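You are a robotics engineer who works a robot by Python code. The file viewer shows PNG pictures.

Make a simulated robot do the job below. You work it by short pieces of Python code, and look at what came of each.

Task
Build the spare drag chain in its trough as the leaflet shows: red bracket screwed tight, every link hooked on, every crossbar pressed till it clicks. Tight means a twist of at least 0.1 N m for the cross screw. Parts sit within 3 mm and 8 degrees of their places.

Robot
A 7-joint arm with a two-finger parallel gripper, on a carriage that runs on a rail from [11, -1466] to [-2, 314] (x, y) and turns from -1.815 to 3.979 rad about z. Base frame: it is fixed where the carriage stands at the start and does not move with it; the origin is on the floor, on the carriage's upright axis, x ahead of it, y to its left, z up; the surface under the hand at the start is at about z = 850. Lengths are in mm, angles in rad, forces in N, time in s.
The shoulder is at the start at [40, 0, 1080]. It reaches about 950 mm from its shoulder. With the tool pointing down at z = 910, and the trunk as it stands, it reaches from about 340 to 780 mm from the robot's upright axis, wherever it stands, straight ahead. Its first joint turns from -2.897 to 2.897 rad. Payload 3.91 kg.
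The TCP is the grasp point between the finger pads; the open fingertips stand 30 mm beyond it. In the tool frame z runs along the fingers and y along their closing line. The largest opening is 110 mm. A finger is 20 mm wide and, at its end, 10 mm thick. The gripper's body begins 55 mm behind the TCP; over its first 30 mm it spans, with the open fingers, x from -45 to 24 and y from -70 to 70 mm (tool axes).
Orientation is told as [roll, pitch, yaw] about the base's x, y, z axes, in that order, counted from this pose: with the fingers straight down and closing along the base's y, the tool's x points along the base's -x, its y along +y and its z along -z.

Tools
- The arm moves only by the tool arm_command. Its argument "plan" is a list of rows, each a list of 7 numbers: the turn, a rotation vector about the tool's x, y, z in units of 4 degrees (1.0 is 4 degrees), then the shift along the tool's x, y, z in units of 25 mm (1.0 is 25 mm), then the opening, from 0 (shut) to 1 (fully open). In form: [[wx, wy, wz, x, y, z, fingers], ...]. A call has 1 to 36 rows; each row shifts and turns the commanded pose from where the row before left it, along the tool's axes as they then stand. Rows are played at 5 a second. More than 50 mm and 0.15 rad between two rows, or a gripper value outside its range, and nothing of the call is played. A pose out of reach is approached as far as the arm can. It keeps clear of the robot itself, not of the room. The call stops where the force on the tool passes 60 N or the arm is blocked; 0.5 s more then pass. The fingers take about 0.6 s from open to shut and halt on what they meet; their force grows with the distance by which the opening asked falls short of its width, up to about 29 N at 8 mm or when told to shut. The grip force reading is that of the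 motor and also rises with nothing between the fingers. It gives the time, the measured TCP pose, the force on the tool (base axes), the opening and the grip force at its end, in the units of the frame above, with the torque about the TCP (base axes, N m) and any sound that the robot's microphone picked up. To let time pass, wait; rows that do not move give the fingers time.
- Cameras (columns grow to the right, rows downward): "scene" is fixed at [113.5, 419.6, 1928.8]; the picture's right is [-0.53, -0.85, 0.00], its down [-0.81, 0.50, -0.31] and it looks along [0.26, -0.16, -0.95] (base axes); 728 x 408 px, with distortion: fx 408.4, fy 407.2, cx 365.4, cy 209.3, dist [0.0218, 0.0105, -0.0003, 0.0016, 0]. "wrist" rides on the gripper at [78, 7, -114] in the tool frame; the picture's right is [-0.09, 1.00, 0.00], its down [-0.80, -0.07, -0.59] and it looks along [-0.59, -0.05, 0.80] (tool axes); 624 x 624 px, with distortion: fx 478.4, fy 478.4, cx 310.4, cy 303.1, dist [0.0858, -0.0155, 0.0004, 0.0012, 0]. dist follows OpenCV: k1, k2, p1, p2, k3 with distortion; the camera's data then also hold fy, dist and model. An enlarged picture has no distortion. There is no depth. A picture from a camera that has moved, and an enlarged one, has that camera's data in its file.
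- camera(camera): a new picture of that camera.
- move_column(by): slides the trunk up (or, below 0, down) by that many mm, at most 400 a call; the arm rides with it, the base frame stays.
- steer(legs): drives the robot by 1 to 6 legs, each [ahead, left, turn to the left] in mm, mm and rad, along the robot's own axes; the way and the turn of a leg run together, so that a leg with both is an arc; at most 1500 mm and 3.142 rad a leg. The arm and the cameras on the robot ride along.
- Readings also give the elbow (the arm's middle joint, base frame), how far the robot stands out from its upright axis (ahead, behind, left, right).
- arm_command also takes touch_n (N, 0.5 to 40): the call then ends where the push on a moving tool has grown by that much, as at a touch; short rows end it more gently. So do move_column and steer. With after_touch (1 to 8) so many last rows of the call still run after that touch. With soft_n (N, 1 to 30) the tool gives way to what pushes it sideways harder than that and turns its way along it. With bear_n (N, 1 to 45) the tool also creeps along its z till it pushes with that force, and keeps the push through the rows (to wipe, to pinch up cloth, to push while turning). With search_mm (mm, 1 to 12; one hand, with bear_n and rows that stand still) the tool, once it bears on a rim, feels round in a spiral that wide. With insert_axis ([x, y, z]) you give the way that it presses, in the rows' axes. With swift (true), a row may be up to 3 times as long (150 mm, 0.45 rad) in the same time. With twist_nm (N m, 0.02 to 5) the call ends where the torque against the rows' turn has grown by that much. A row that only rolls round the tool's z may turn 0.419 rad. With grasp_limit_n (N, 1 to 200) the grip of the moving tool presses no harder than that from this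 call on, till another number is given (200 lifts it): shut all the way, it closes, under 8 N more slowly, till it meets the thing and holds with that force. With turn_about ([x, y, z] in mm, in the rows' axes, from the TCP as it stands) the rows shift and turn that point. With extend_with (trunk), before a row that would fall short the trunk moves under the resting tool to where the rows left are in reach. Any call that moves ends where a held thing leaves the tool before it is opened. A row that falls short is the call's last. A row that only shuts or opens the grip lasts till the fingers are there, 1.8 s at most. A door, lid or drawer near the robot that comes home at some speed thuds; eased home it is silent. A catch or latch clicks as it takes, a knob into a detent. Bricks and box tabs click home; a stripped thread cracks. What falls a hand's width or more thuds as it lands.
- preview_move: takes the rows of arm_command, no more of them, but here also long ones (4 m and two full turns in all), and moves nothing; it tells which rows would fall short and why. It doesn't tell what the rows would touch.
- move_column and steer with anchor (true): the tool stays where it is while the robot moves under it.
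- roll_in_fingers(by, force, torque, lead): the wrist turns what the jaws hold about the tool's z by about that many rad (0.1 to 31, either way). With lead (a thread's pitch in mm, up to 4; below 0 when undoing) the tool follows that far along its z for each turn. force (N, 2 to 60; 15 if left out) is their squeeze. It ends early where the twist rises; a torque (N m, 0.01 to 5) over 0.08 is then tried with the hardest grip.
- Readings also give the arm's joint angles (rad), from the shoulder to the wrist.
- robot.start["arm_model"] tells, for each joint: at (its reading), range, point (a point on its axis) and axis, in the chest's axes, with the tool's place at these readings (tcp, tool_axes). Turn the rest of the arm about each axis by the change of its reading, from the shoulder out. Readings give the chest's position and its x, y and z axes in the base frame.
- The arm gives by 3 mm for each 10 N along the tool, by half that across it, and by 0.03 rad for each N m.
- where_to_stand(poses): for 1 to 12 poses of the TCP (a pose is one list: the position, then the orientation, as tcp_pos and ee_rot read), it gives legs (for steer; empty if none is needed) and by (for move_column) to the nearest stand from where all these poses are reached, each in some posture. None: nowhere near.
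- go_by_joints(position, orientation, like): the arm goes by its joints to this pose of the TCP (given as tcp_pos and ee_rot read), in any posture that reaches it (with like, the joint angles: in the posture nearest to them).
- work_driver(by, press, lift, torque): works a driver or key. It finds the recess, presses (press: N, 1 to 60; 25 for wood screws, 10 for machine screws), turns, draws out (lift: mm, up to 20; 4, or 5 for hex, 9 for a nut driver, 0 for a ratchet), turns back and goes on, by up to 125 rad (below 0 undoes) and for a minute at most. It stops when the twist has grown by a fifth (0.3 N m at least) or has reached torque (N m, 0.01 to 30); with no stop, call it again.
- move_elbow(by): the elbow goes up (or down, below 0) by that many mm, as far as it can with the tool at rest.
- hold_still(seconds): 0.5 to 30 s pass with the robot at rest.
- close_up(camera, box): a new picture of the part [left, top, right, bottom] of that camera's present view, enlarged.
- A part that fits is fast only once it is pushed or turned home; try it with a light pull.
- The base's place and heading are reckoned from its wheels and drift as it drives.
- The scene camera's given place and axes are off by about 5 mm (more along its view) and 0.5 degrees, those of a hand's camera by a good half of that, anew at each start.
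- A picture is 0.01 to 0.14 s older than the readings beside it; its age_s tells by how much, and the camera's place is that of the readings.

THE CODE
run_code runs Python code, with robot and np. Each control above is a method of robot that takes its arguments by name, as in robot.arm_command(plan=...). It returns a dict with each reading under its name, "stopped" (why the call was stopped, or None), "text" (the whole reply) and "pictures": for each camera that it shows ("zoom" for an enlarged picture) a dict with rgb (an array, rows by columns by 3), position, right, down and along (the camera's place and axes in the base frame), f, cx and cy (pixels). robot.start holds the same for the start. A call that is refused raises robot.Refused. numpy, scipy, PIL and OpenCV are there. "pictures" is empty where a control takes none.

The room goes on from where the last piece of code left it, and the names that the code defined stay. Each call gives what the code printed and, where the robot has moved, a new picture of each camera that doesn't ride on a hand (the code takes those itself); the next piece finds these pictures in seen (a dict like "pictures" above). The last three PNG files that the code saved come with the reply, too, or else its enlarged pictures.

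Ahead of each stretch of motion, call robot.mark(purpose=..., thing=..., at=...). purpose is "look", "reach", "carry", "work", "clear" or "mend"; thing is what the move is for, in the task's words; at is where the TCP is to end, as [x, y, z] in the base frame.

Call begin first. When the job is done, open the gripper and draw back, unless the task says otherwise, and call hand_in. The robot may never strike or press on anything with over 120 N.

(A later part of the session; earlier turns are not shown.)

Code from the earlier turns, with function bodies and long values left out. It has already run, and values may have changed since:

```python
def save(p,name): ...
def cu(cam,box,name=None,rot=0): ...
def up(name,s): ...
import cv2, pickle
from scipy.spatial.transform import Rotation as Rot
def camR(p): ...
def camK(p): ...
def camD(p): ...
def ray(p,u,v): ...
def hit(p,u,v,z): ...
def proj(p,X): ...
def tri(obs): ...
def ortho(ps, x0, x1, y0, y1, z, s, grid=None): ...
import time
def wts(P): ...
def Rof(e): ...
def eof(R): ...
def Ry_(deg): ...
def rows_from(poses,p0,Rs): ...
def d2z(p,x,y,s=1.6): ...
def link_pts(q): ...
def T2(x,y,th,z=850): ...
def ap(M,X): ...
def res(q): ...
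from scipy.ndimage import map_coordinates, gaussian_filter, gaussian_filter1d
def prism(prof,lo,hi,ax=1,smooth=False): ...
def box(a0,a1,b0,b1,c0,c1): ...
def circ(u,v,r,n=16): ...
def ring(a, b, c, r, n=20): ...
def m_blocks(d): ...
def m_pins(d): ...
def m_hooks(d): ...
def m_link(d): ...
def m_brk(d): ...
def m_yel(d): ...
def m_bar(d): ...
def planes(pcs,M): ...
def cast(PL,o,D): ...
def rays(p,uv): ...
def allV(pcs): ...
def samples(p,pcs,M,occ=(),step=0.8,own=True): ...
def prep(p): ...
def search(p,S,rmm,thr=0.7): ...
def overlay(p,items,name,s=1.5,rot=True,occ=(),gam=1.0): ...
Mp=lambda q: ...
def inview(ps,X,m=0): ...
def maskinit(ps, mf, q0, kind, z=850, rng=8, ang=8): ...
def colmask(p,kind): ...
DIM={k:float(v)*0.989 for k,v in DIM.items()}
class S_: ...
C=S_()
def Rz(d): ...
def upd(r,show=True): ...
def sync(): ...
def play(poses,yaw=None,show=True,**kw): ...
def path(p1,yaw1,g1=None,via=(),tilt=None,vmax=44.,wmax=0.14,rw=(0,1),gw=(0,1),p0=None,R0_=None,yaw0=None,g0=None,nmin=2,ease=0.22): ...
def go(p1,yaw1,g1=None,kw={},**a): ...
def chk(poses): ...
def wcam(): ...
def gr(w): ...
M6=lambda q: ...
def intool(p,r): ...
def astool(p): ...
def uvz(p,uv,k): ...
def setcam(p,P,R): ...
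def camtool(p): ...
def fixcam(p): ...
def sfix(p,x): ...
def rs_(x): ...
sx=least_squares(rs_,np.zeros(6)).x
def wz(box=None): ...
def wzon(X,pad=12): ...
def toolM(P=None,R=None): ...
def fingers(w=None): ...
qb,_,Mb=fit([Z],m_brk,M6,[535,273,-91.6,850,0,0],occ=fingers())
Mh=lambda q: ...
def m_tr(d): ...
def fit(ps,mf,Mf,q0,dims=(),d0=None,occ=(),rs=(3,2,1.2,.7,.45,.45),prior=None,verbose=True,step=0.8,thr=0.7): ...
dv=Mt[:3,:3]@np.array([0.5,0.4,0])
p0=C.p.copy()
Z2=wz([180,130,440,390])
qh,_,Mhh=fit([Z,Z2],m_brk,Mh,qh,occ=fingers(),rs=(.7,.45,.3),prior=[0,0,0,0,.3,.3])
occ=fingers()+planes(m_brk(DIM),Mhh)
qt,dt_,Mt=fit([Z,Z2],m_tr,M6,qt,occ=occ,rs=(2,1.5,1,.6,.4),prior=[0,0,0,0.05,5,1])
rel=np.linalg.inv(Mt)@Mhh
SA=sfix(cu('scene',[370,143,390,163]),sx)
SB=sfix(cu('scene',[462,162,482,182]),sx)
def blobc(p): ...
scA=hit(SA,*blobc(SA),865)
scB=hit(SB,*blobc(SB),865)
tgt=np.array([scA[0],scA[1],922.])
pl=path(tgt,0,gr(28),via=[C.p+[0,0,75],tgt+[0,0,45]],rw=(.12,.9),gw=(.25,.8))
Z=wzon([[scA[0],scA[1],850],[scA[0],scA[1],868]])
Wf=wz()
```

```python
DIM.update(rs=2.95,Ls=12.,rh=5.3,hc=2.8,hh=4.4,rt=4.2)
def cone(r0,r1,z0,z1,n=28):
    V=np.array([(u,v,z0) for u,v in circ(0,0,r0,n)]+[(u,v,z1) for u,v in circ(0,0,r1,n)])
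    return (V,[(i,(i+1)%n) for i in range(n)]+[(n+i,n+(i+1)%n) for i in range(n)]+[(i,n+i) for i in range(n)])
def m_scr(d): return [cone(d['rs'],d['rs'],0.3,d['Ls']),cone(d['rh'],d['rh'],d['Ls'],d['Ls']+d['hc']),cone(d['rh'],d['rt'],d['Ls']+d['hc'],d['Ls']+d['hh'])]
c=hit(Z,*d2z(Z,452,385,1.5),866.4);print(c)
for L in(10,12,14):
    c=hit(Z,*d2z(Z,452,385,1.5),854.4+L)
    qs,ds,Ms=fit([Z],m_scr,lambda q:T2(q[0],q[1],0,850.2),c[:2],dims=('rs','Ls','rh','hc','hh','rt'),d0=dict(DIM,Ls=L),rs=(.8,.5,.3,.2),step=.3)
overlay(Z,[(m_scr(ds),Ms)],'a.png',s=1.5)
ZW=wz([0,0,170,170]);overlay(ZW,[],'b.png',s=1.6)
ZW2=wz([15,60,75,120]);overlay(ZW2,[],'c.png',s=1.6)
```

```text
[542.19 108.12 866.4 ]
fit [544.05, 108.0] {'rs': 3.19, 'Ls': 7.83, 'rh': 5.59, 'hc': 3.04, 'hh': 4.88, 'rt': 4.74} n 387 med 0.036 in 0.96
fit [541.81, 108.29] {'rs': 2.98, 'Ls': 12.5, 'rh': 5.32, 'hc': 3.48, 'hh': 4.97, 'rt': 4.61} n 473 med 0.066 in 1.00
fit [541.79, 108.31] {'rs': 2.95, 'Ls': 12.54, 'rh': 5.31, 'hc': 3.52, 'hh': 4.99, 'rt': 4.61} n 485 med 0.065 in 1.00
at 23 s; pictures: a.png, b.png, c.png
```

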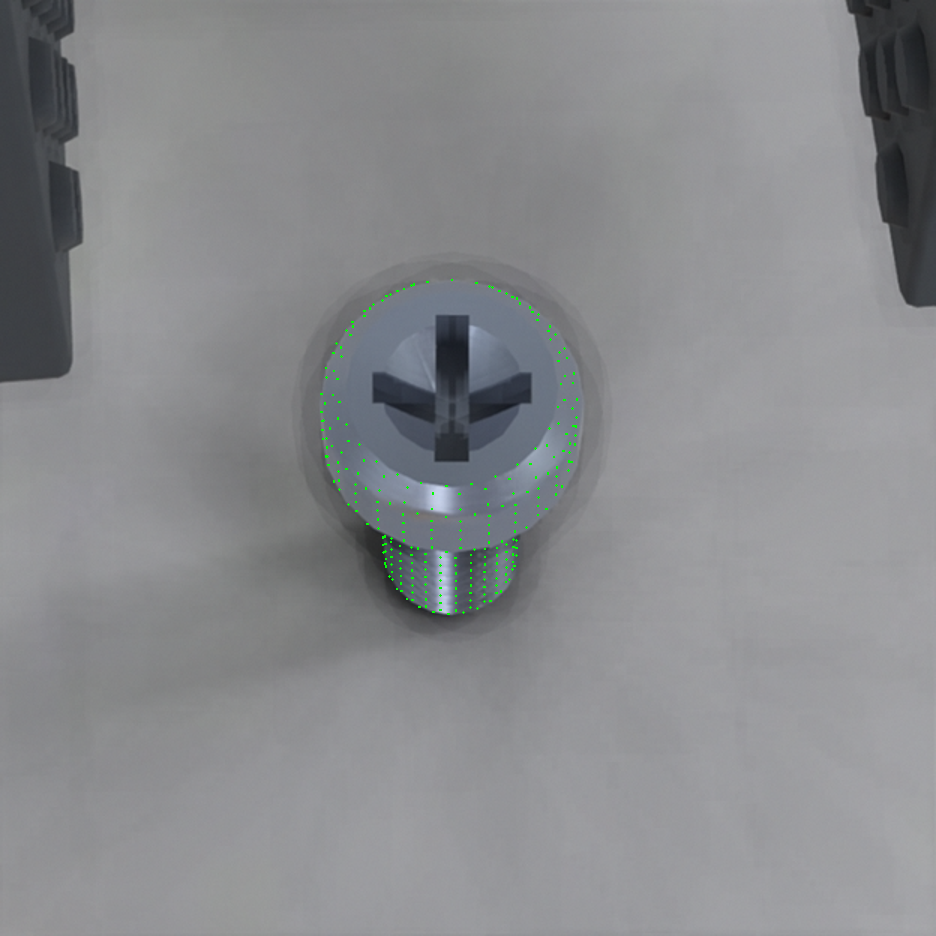

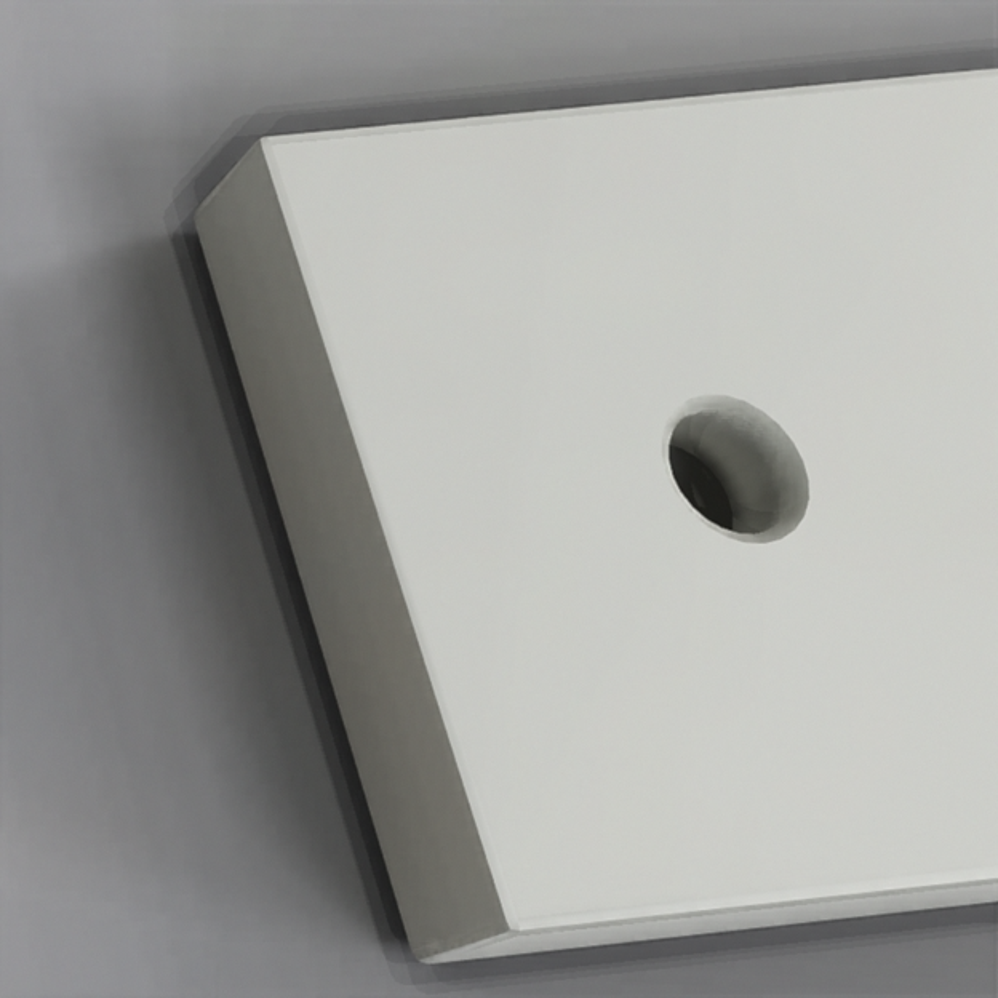

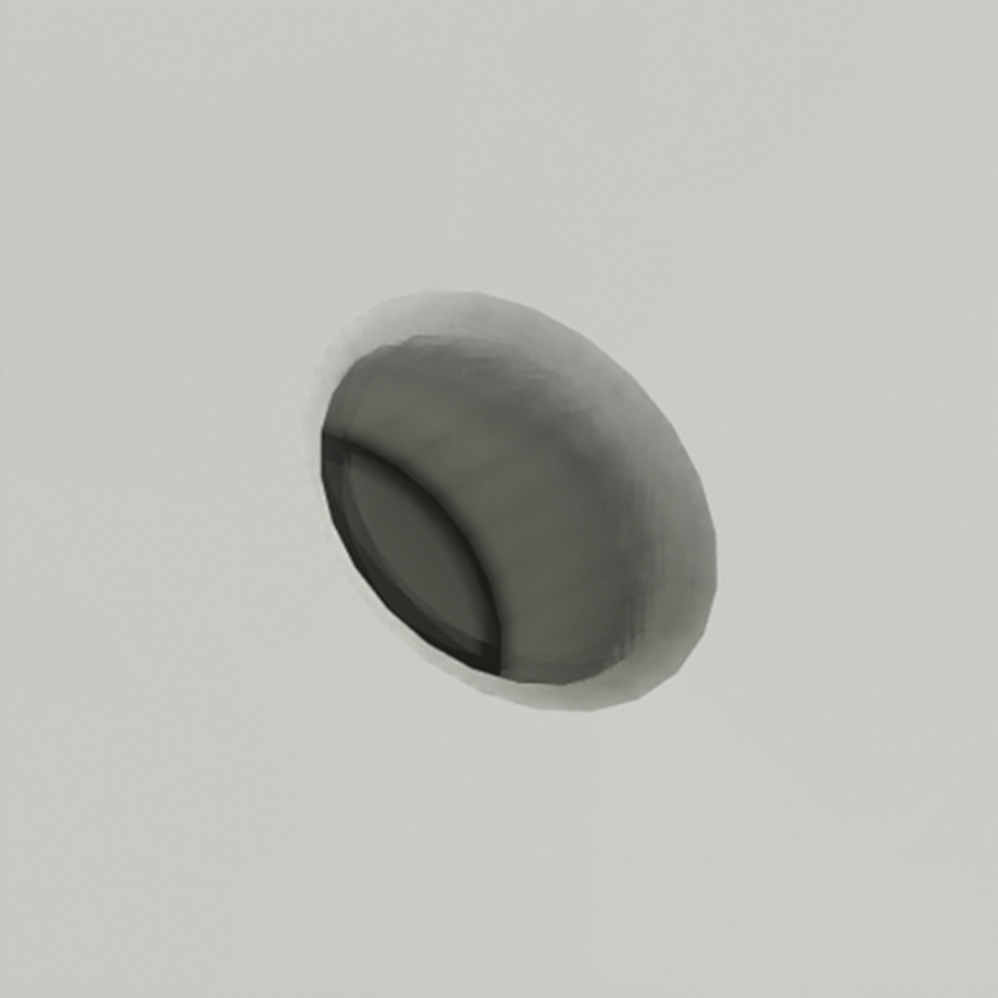

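```python
DIM.update(rs=2.95,Ls=12.4,rh=5.31,hc=3.5,hh=4.95,rt=4.5)
tgt=np.array([qs[0],qs[1],891.3])
r=go(tgt,0,gr(20),via=[tgt+[0,0,18]],vmax=12)
Mv=lambda q:T2(q[0],q[1],0,q[2])
Z=wzon([[qs[0],qs[1],850],[qs[0],qs[1],868]])
qs2,_,Ms=fit([Z],m_scr,Mv,[qs[0],qs[1],850.2],rs=(2,1.2,.8,.5,.3,.2),step=.3,prior=[0,0,.3],occ=fingers());overlay(Z,[(m_scr(DIM),Ms)],'a.png',s=1.5)
print((np.linalg.inv(toolM())@Ms)[:3,3])
```

```text
t 24.1 tcp [541.3, 108.6, 890.5] rot [-0.23 -0.06  0.17] err [-0.5  0.3 -0.8] F [0.1, -0.8, 0.1] T [0.0, 0.02, 0.0] w 20.3 gf 0.1 q [ 0.15  0.75 -0.34  1.7   0.34  0.75 -0.65] ["joints allow a turn about the tool's z of: [4.189, -3.316]"]
fit [541.83, 108.24, 851.67]  n 435 med 0.054 in 1.00
[-0.04 -0.07 39.63]
at 24 s; pictures: scene, a.png
```

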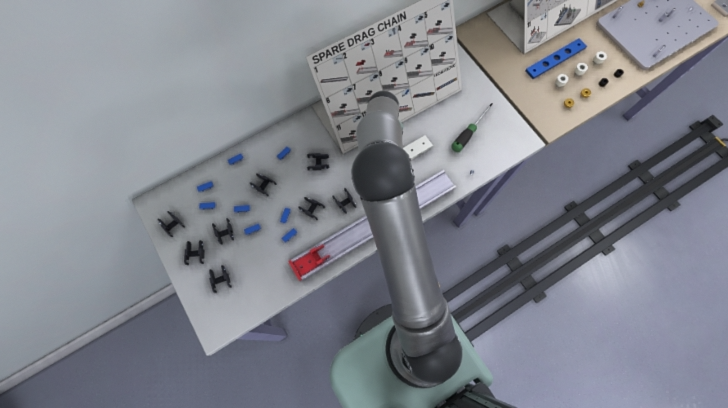

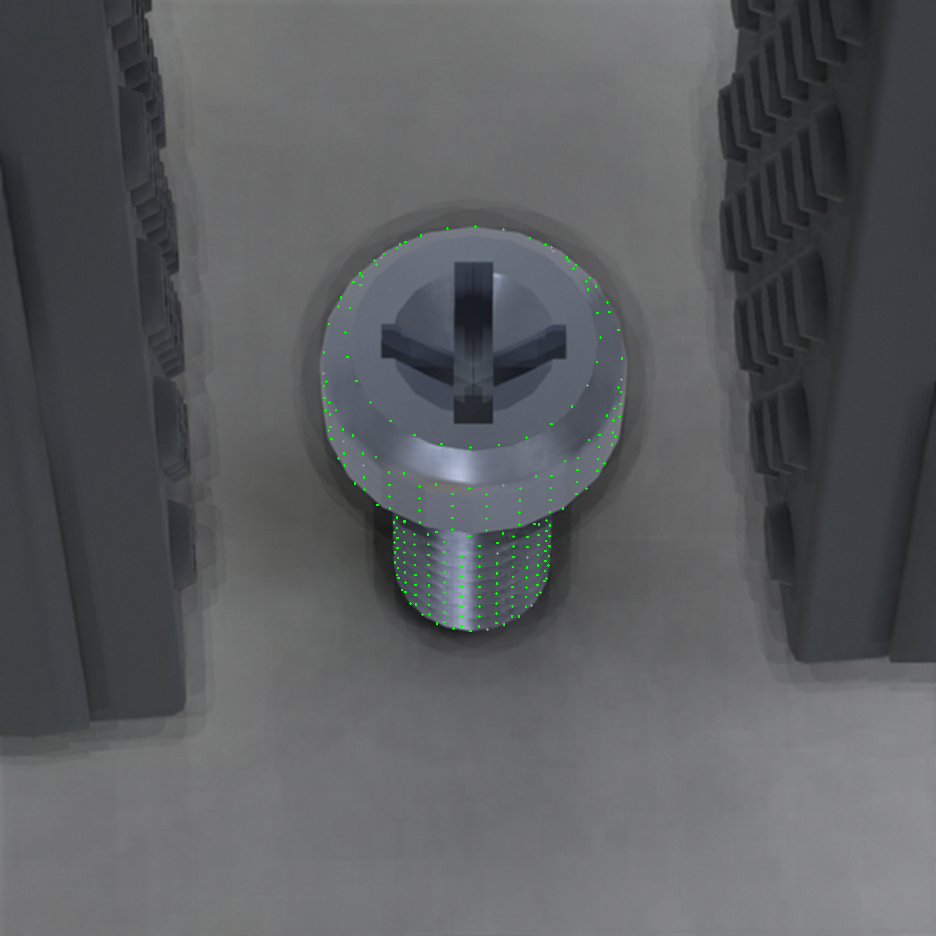

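```python
robot.mark(purpose='carry',thing='first cross screw',at=[368.6,464,902])
p1=C.p+[0,0,1.7]
r=play([(p1,C.R,gr(17)),(p1,C.R,gr(14)),(p1,C.R,0.)],grasp_limit_n=20)
Z=wzon([ap(toolM(),[0,0,41]),ap(toolM(),[0,0,24])])
qh,_,Mhh=fit([Z],m_scr,Mh,[0,0,0,41.2,0,0],rs=(1.2,.8,.5,.3,.2),step=.3,prior=[0,0,10,.3,.05,.05],occ=fingers());overlay(Z,[(m_scr(DIM),Mhh)],'a.png',s=1.5)
```

```text
t 25.4 tcp [541.6, 108.9, 891.8] rot [-0.23 -0.17  0.17] err [-0.2  0.6 -1.2] F [-0.4, 0.3, 0.4] T [-0.01, 0.04, 0.03] w 9.7 gf 17.8 q [ 0.15  0.75 -0.34  1.7   0.34  0.75 -0.65] ['mean force: [0.19, 0.07, 0.0]', "joints allow a turn about the tool's z of: [4.189, -3.316]"]
fit [-0.21, 0.46, 0.0, 40.94, -1.04, 0.12]  n 322 med 0.045 in 1.00
at 25 s; pictures: scene, a.png
```

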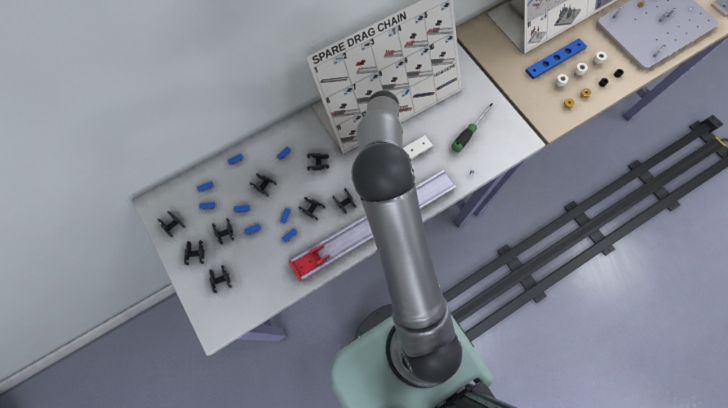

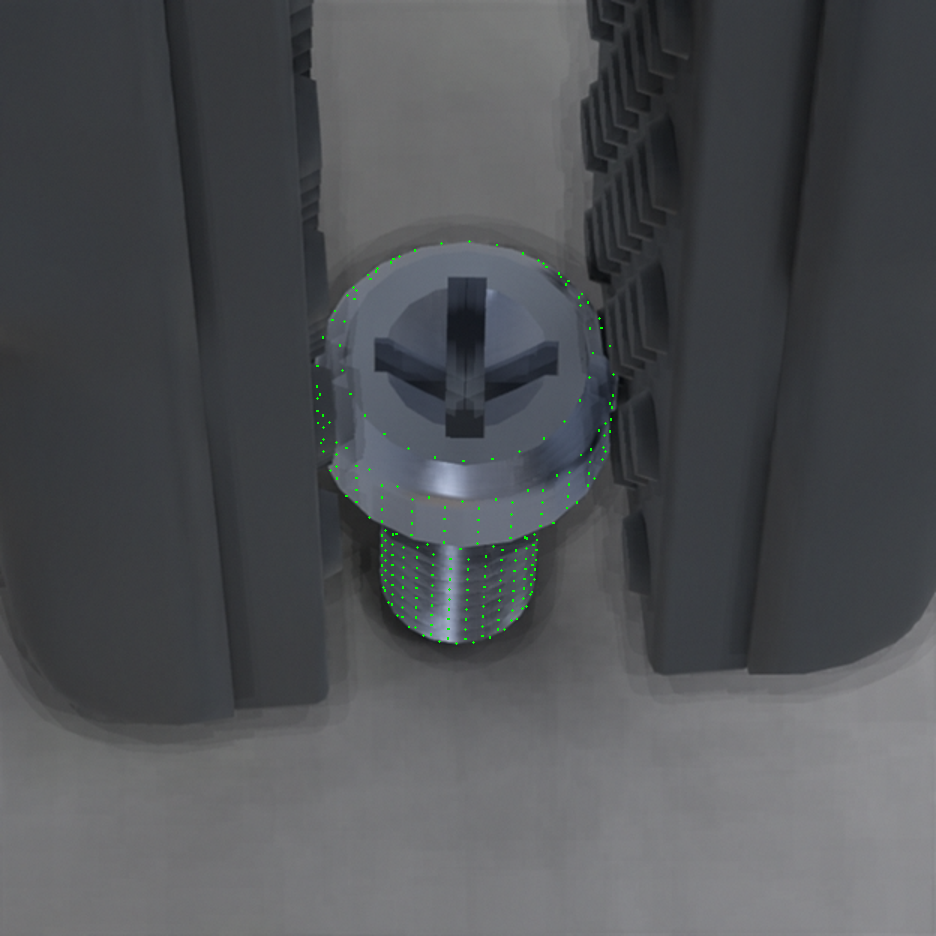

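```python
tgt=np.array([368.6,463.8,911.])
pl=path(tgt,120,via=[C.p+[0,0,75],tgt+[0,0,55]],rw=(.1,.9));print(len(pl));chk(pl)
r=play(pl,120)
def look_screw(qb0,name='a.png'):
    global Z,Z2,qh,Mhh,qb,Mb
    Z=wzon([ap(toolM(),[0,0,48]),ap(toolM(),[0,0,24])])
    qh,_,Mhh=fit([Z],m_scr,Mh,qh,rs=(.8,.5,.3,.2),step=.3,prior=[0,0,10,.3,.05,.05],occ=fingers())
    Z2=wzon(ap(M6(qb0),allV(m_brk(DIM))));occ=fingers()+planes(m_scr(DIM),Mhh)
    qb,_,Mb=fit([Z2,Z],m_brk,M6,qb0,occ=occ,rs=(2,1.2,.7,.45,.3),prior=[0,0,0,0.05,.5,.5])
    overlay(Z2,[(m_scr(DIM),Mhh),(m_brk(DIM),Mb)],name,s=2,occ=fingers());overlay(Z,[(m_scr(DIM),Mhh),(m_brk(DIM),Mb)],'b.png',s=1.5,occ=fingers())
    rel=np.linalg.inv(Mb)@Mhh;print('screw tip in bracket',rel[:3,3],'axis',rel[:3,2]*57.3,DIM['h1'],DIM['h2']);return rel
rel=look_screw([368.7,415.2,89.7,860.5,0,0])
```

```text
20
every row is in reach
t 29.9 tcp [368.9, 462.9, 911.3] rot [  0.    -0.17 119.98] err [ 0.3 -0.9  0.3] F [0.1, 0.0, 0.6] T [0.05, -0.02, -0.03] w 9.7 gf 18.2 q [-0.27  0.36  0.15  2.33 -0.12  0.46 -1.57] ["joints allow a turn about the tool's z of: [5.76, -2.443]"]
fit [-0.11, 0.52, 0.0, 40.71, -1.22, -0.15]  n 396 med 0.051 in 1.00
fit [370.43, 415.63, 89.6, 869.9, 0.01, -1.55]  n 507 med 0.139 in 0.67
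screw tip in bracket [47.98  2.66 -0.91] axis [ 2.03 -1.12 57.25] 22.401239436209586 48.40729338522737
at 30 s; pictures: scene, a.png, b.png
```

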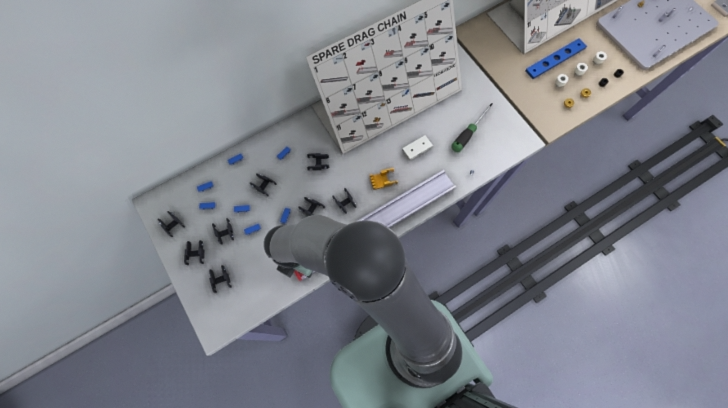

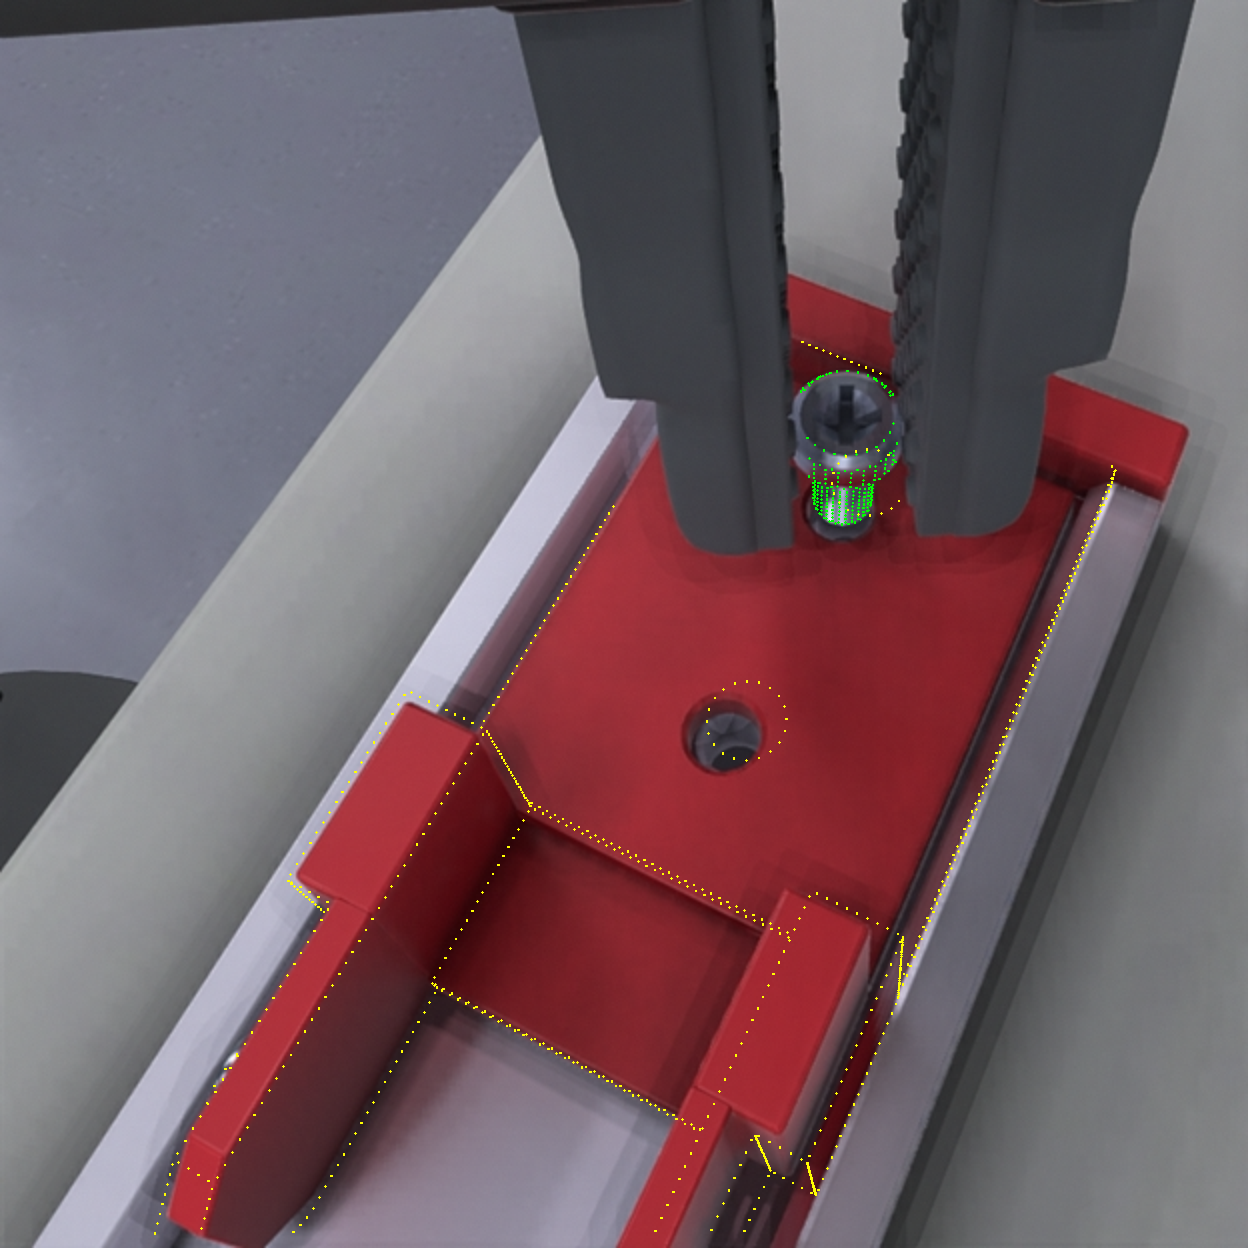

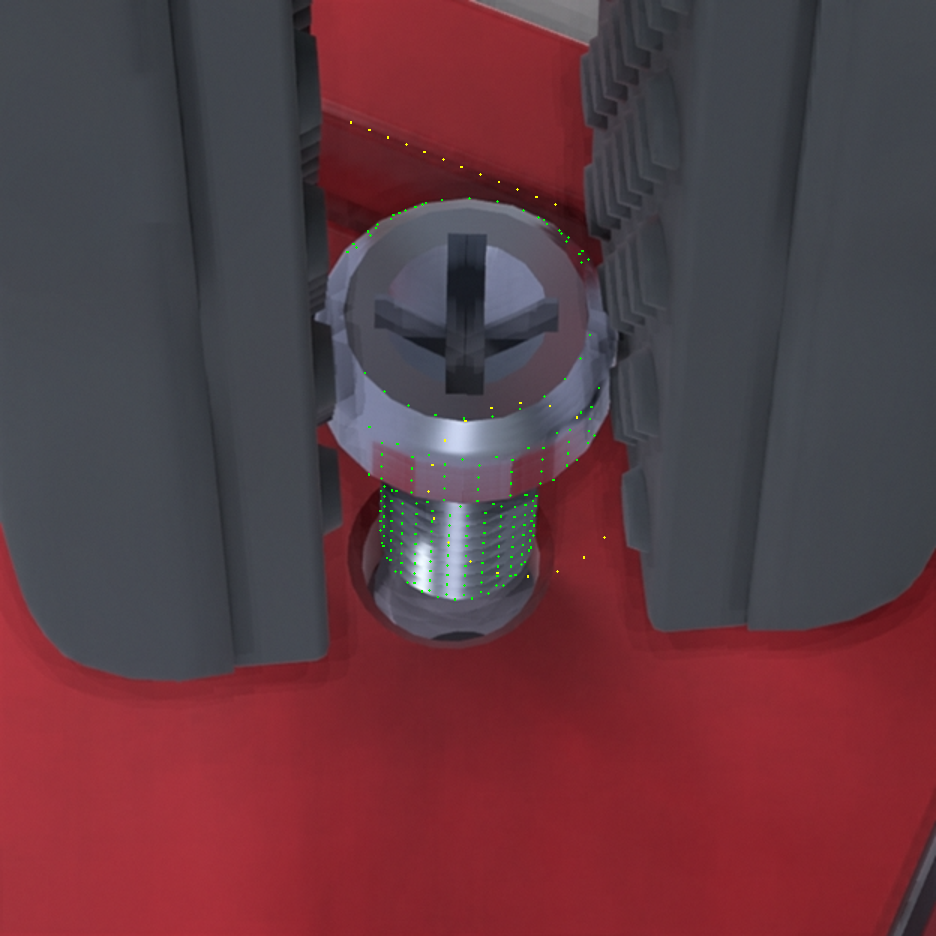

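```python
def gridinit(ps,pcs,Mf,q0,axes,occ=(),step=1.2):
    import itertools
    q0=np.array(q0,float);V=allV(pcs);dat=[]
    for p in ps:
        S=samples(p,pcs,Mf(q0),list(occ),step)
        if S is None or len(S['I'])<3: continue
        G=prep(p);sg=max(1,0.2*np.median(S['sc']))
        gx=np.stack([gaussian_filter(G[...,c],sg,order=(0,1)) for c in range(3)],-1)*sg;gy=np.stack([gaussian_filter(G[...,c],sg,order=(1,0)) for c in range(3)],-1)*sg
        dat.append((p,S,V[S['I']]*(1-S['T'])+V[S['J']]*S['T'],gx,gy))
    best=(-1,None)
    for dq in itertools.product(*[a for a in axes.values()]):
        q=q0.copy();q[list(axes)]+=dq;M=Mf(q);sc=0
        for p,S,X,gx,gy in dat:
            uv=np.round(proj(p,ap(M,X))).astype(int);h,w=gx.shape[:2];u=np.clip(uv[:,0],0,w-1);v=np.clip(uv[:,1],0,h-1)
            g=np.linalg.norm(gx[v,u]*S['n'][:,:1]+gy[v,u]*S['n'][:,1:],axis=1);sc+=np.tanh(g/5).sum()
        if sc>best[0]:best=(sc,q)
    return best[1]
def rg(r,s): return np.arange(-r,r+1e-6,s)
def loc(ps,mf,q0,occ,r=2.5,rz=2,ra=1,Mf=None,verbose=True,tilt=1.):
    Mf=Mf or M6
    q=gridinit(ps,mf(DIM),Mf,q0,{0:rg(r,.5),1:rg(r,.5),2:rg(ra,1),3:rg(rz,1)},occ)
    return fit(ps,mf,Mf,q,occ=occ,rs=(.7,.5,.35,.3),prior=[0,0,0,0.05,tilt,tilt],verbose=verbose)
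def look_screw(qb0,name='a.png'):
    global Z,Z2,qh,Mhh,qb,Mb
    Z=wzon([ap(toolM(),[0,0,48]),ap(toolM(),[0,0,24])])
    qh,_,Mhh=fit([Z],m_scr,Mh,qh,rs=(.8,.5,.3,.2),step=.3,prior=[0,0,10,.3,.05,.05],occ=fingers())
    Z2=wzon(ap(M6(qb0),allV(m_brk(DIM))));occ=fingers()+planes(m_scr(DIM),Mhh)
    qb,_,Mb=loc([Z2,Z],m_brk,qb0,occ)
    overlay(Z2,[(m_scr(DIM),Mhh),(m_brk(DIM),Mb)],name,s=2,occ=fingers());overlay(Z,[(m_scr(DIM),Mhh),(m_brk(DIM),Mb)],'b.png',s=1.5,occ=fingers())
    rel=np.linalg.inv(Mb)@Mhh;print('screw tip in bracket',rel[:3,3],'axis',rel[:3,2]*57.3,DIM['h1'],DIM['h2']);return rel
t0=time.time();rel=look_screw([368.7,415.2,89.7,860.5,0,0]);print(time.time()-t0)
```

```text
fit [-0.03, 0.52, 0.0, 40.56, -1.19, -0.2]  n 390 med 0.050 in 1.00
fit [367.47, 416.33, 89.95, 861.72, -0.07, 0.04]  n 695 med 0.137 in 0.63
screw tip in bracket [47.23 -0.64  8.75] axis [ 0.38 -1.2  57.29] 22.401239436209586 48.40729338522737
7.597839593887329
at 30 s; pictures: a.png, b.png
```

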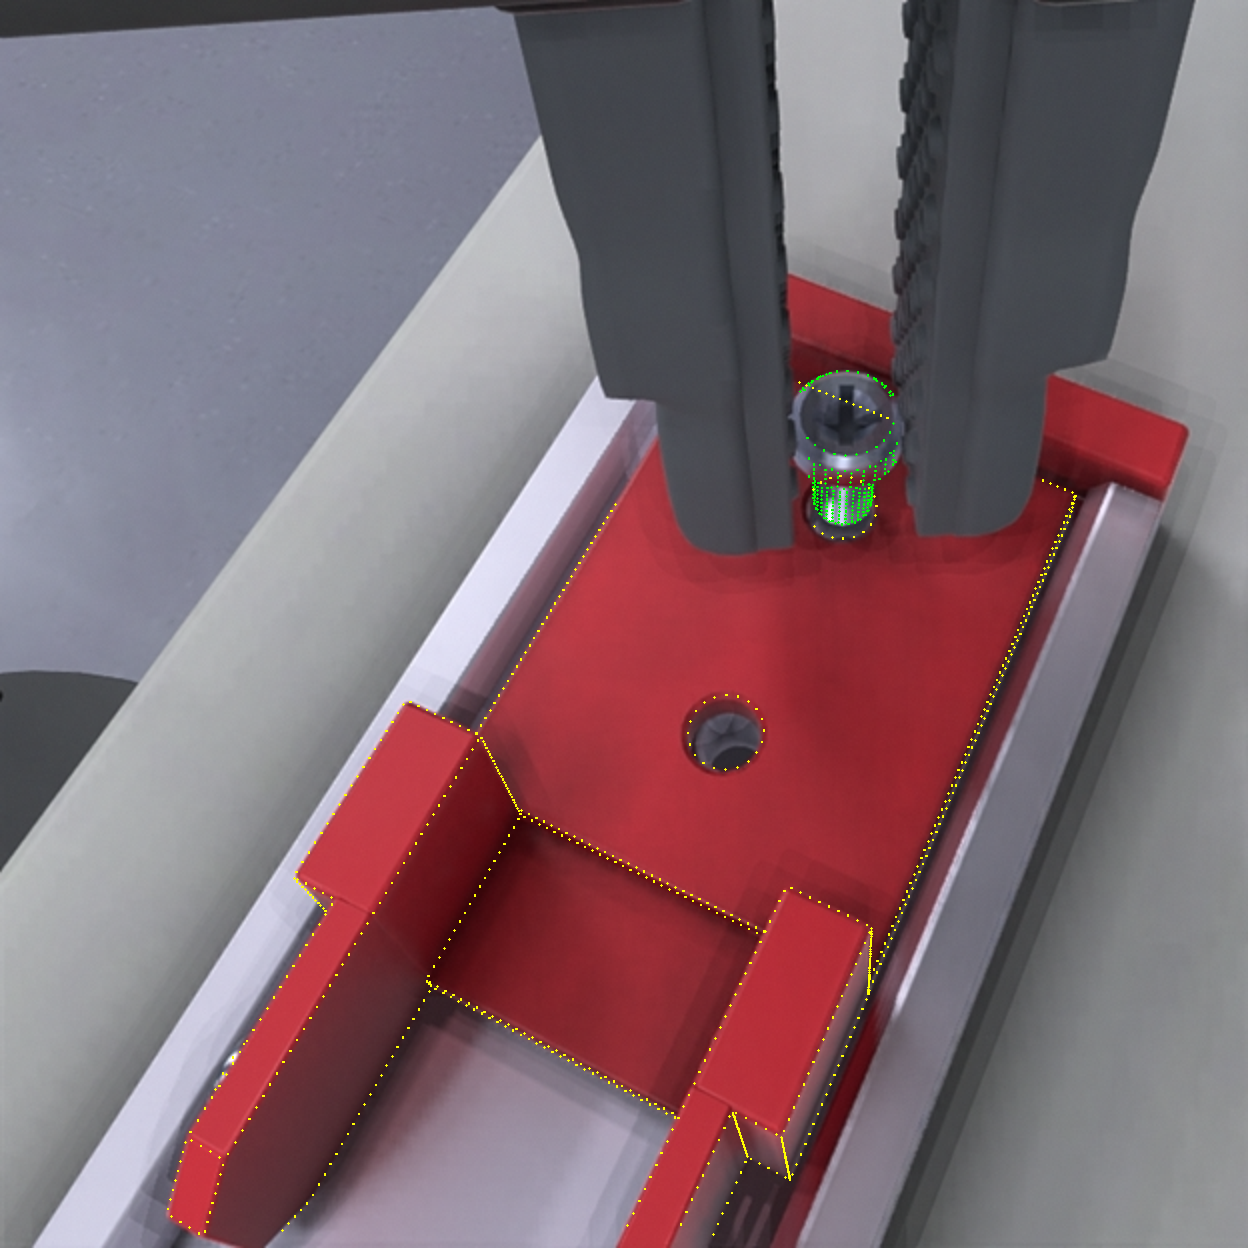

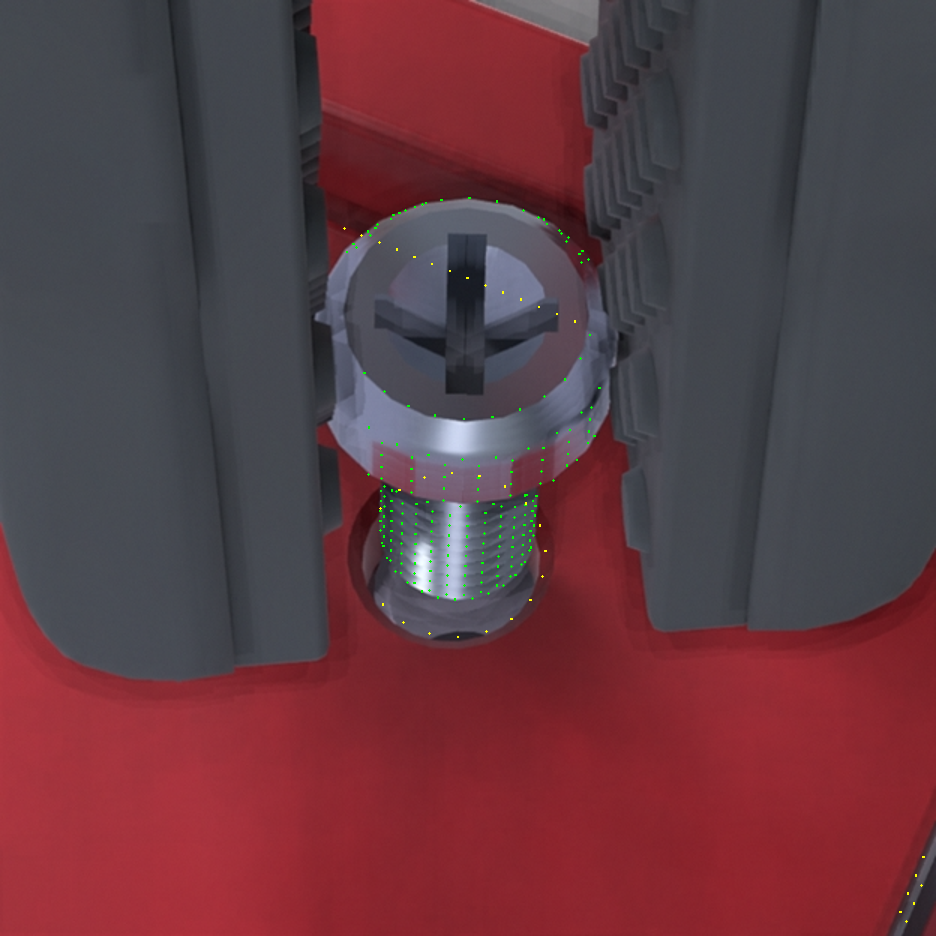

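```python
dv=Mb[:3,:3]@np.array([1.25,0.8,-3.6]);p0=C.p.copy()
r=play([(p0+[dv[0]*.7,dv[1]*.7,dv[2]*.35],C.R,0.),(p0+[dv[0],dv[1],dv[2]*.75],C.R,0.),(p0+dv,C.R,0.)],touch_n=3)
rel=look_screw(qb)
```

```text
t 30.8 tcp [367.2, 465.8, 905.9] rot [  0.06  -0.17 119.98] err [-0.6  0.8 -1.5] F [0.7, -0.5, 0.0] T [-0.02, -0.02, 0.0] w 9.7 gf 17.5 q [-0.28  0.38  0.15  2.33 -0.12  0.45 -1.56] ["joints allow a turn about the tool's z of: [5.76, -2.443]"]
fit [0.06, 0.54, 0.0, 40.36, -1.2, -0.34]  n 417 med 0.046 in 1.00
fit [368.39, 415.78, 90.15, 862.44, -0.17, 0.19]  n 701 med 0.124 in 0.69
screw tip in bracket [48.93  0.87  4.76] axis [ 0.11 -1.38 57.28] 22.401239436209586 48.40729338522737
at 31 s; pictures: scene, a.png, b.png
```

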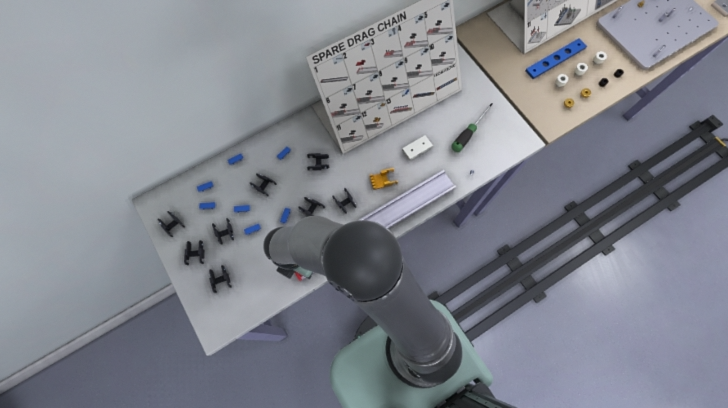

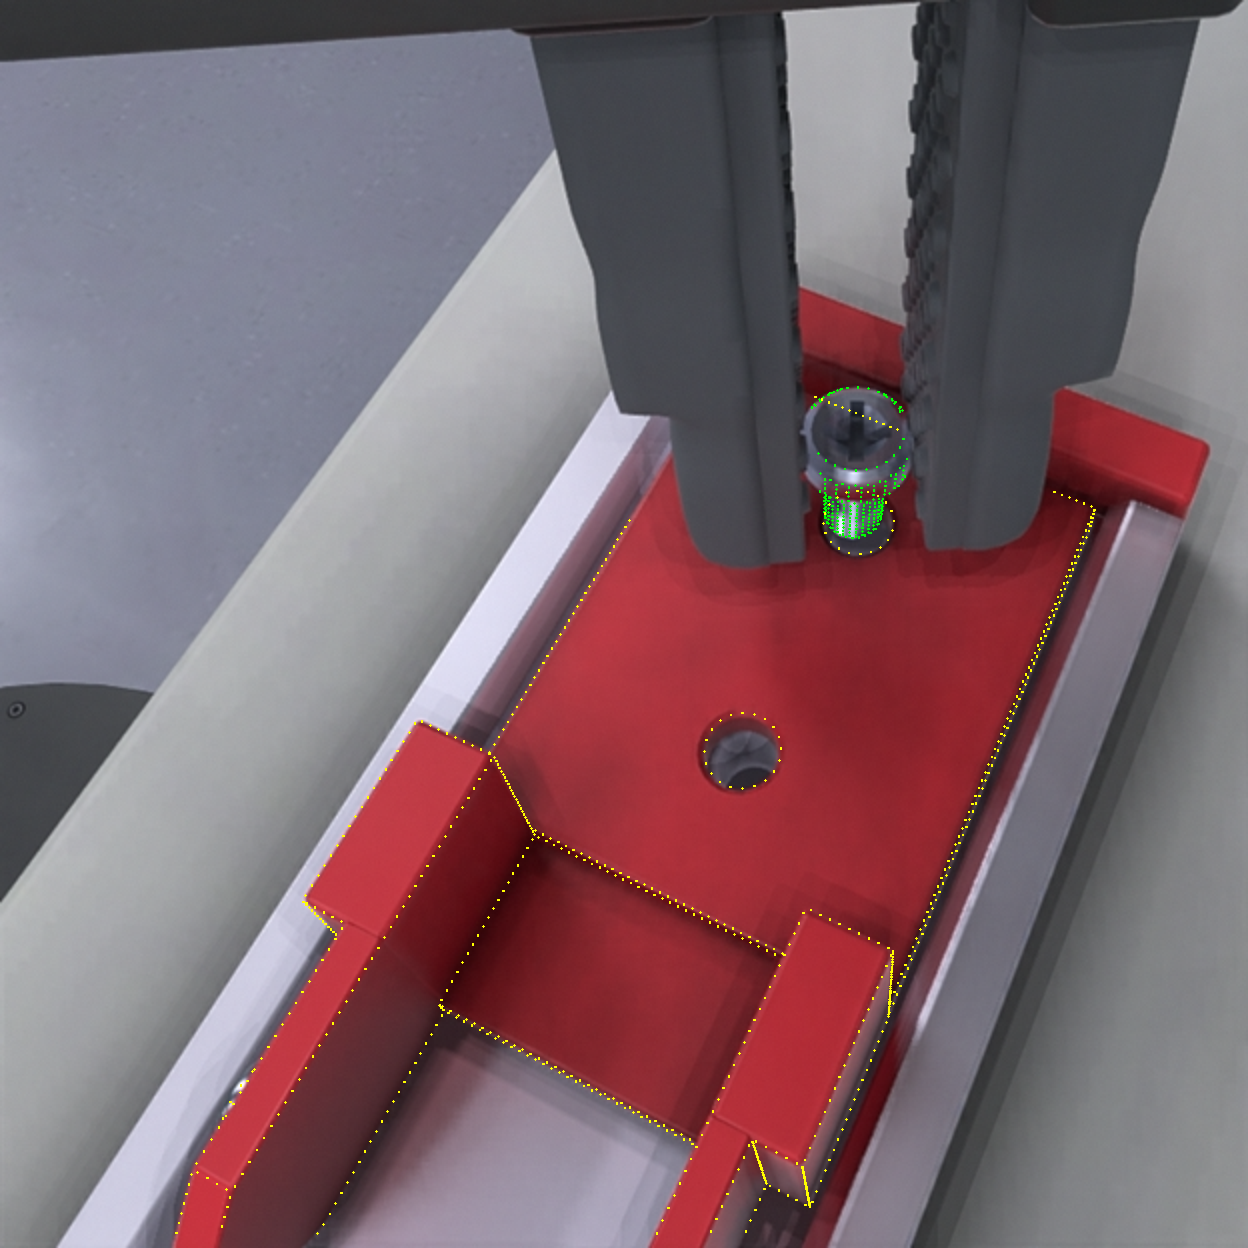

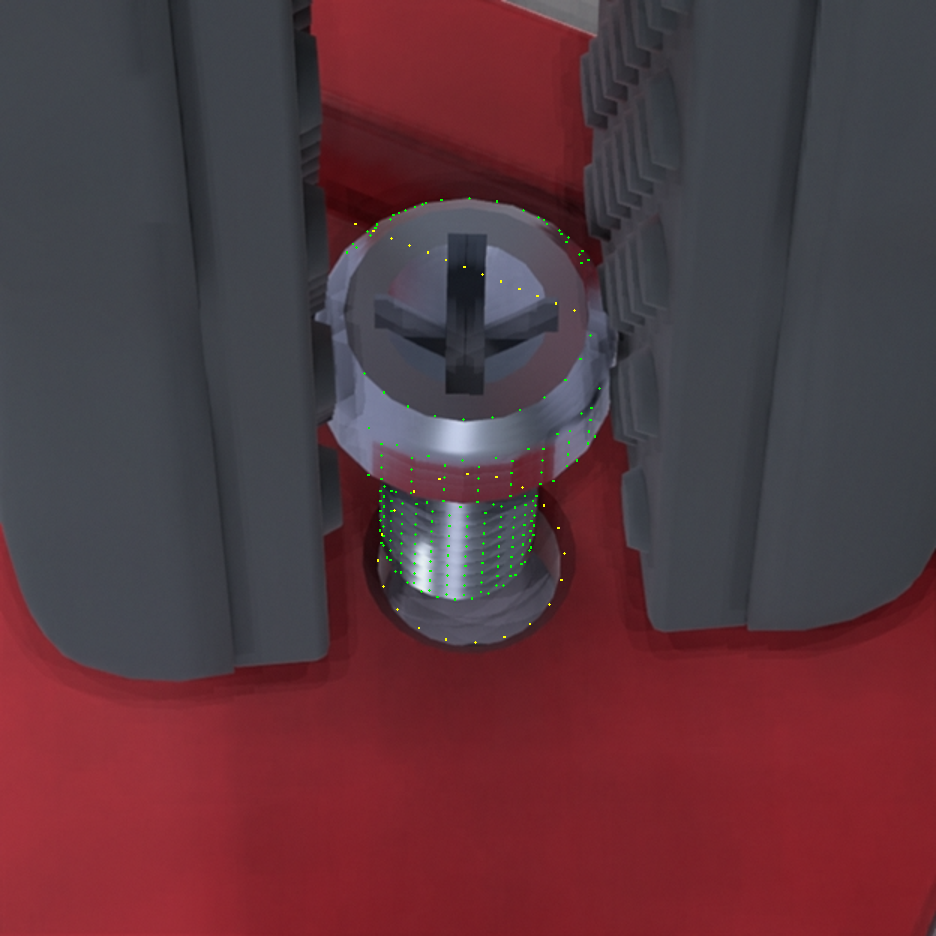

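```python
dv=Mb[:3,:3]@np.array([-0.4,-0.65,0]);p0=C.p.copy()
pl=[(p0+dv,C.R,0.)]+[(p0+dv+[0,0,-1.0*(i+1)],C.R,0.) for i in range(9)]
def touchplay(pl,n,**kw):
    p0=C.p.copy();r=play(pl,touch_n=n,**kw)
    if r['stopped']:
        import re;k=int(re.search(r'row (\d+)',r['stopped']).group(1))-1
        C.p=np.array(pl[k][0],float);C.R=pl[k][1];C.g=pl[k][2];C.p[2]=C.mp[2]
    return r
r=touchplay(pl,4)
qh[3]=40.9
rel=look_screw(np.r_[qb[:3],860.5,0,0])
```

```text
t 33.3 tcp [369.5, 465.3, 901.7] rot [  0.    -0.17 119.98] err [1.  0.7 3.3] F [-0.7, -0.2, -0.4] T [0.02, 0.01, 0.01] w 9.7 gf 17.5 q [-0.28  0.39  0.15  2.33 -0.13  0.44 -1.56] ["joints allow a turn about the tool's z of: [5.76, -2.443]", "stopped in row 10: the force on the tool changed by as much as was asked; the commanded pose now lies on the row's line, as far along as the tool got"]
STOPPED stopped in row 10: the force on the tool changed by as much as was asked; the commanded pose now lies on the row's line, as far along as the tool got
fit [-0.92, 0.53, 0.0, 41.44, -1.65, -1.68]  n 357 med 0.044 in 1.00
fit [367.36, 415.8, 89.95, 861.52, -0.25, 0.11]  n 677 med 0.110 in 0.69
screw tip in bracket [49.39 -0.13 -1.17] axis [-0.73 -2.52 57.24] 22.401239436209586 48.40729338522737
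at 33 s; pictures: scene, a.png, b.png
```

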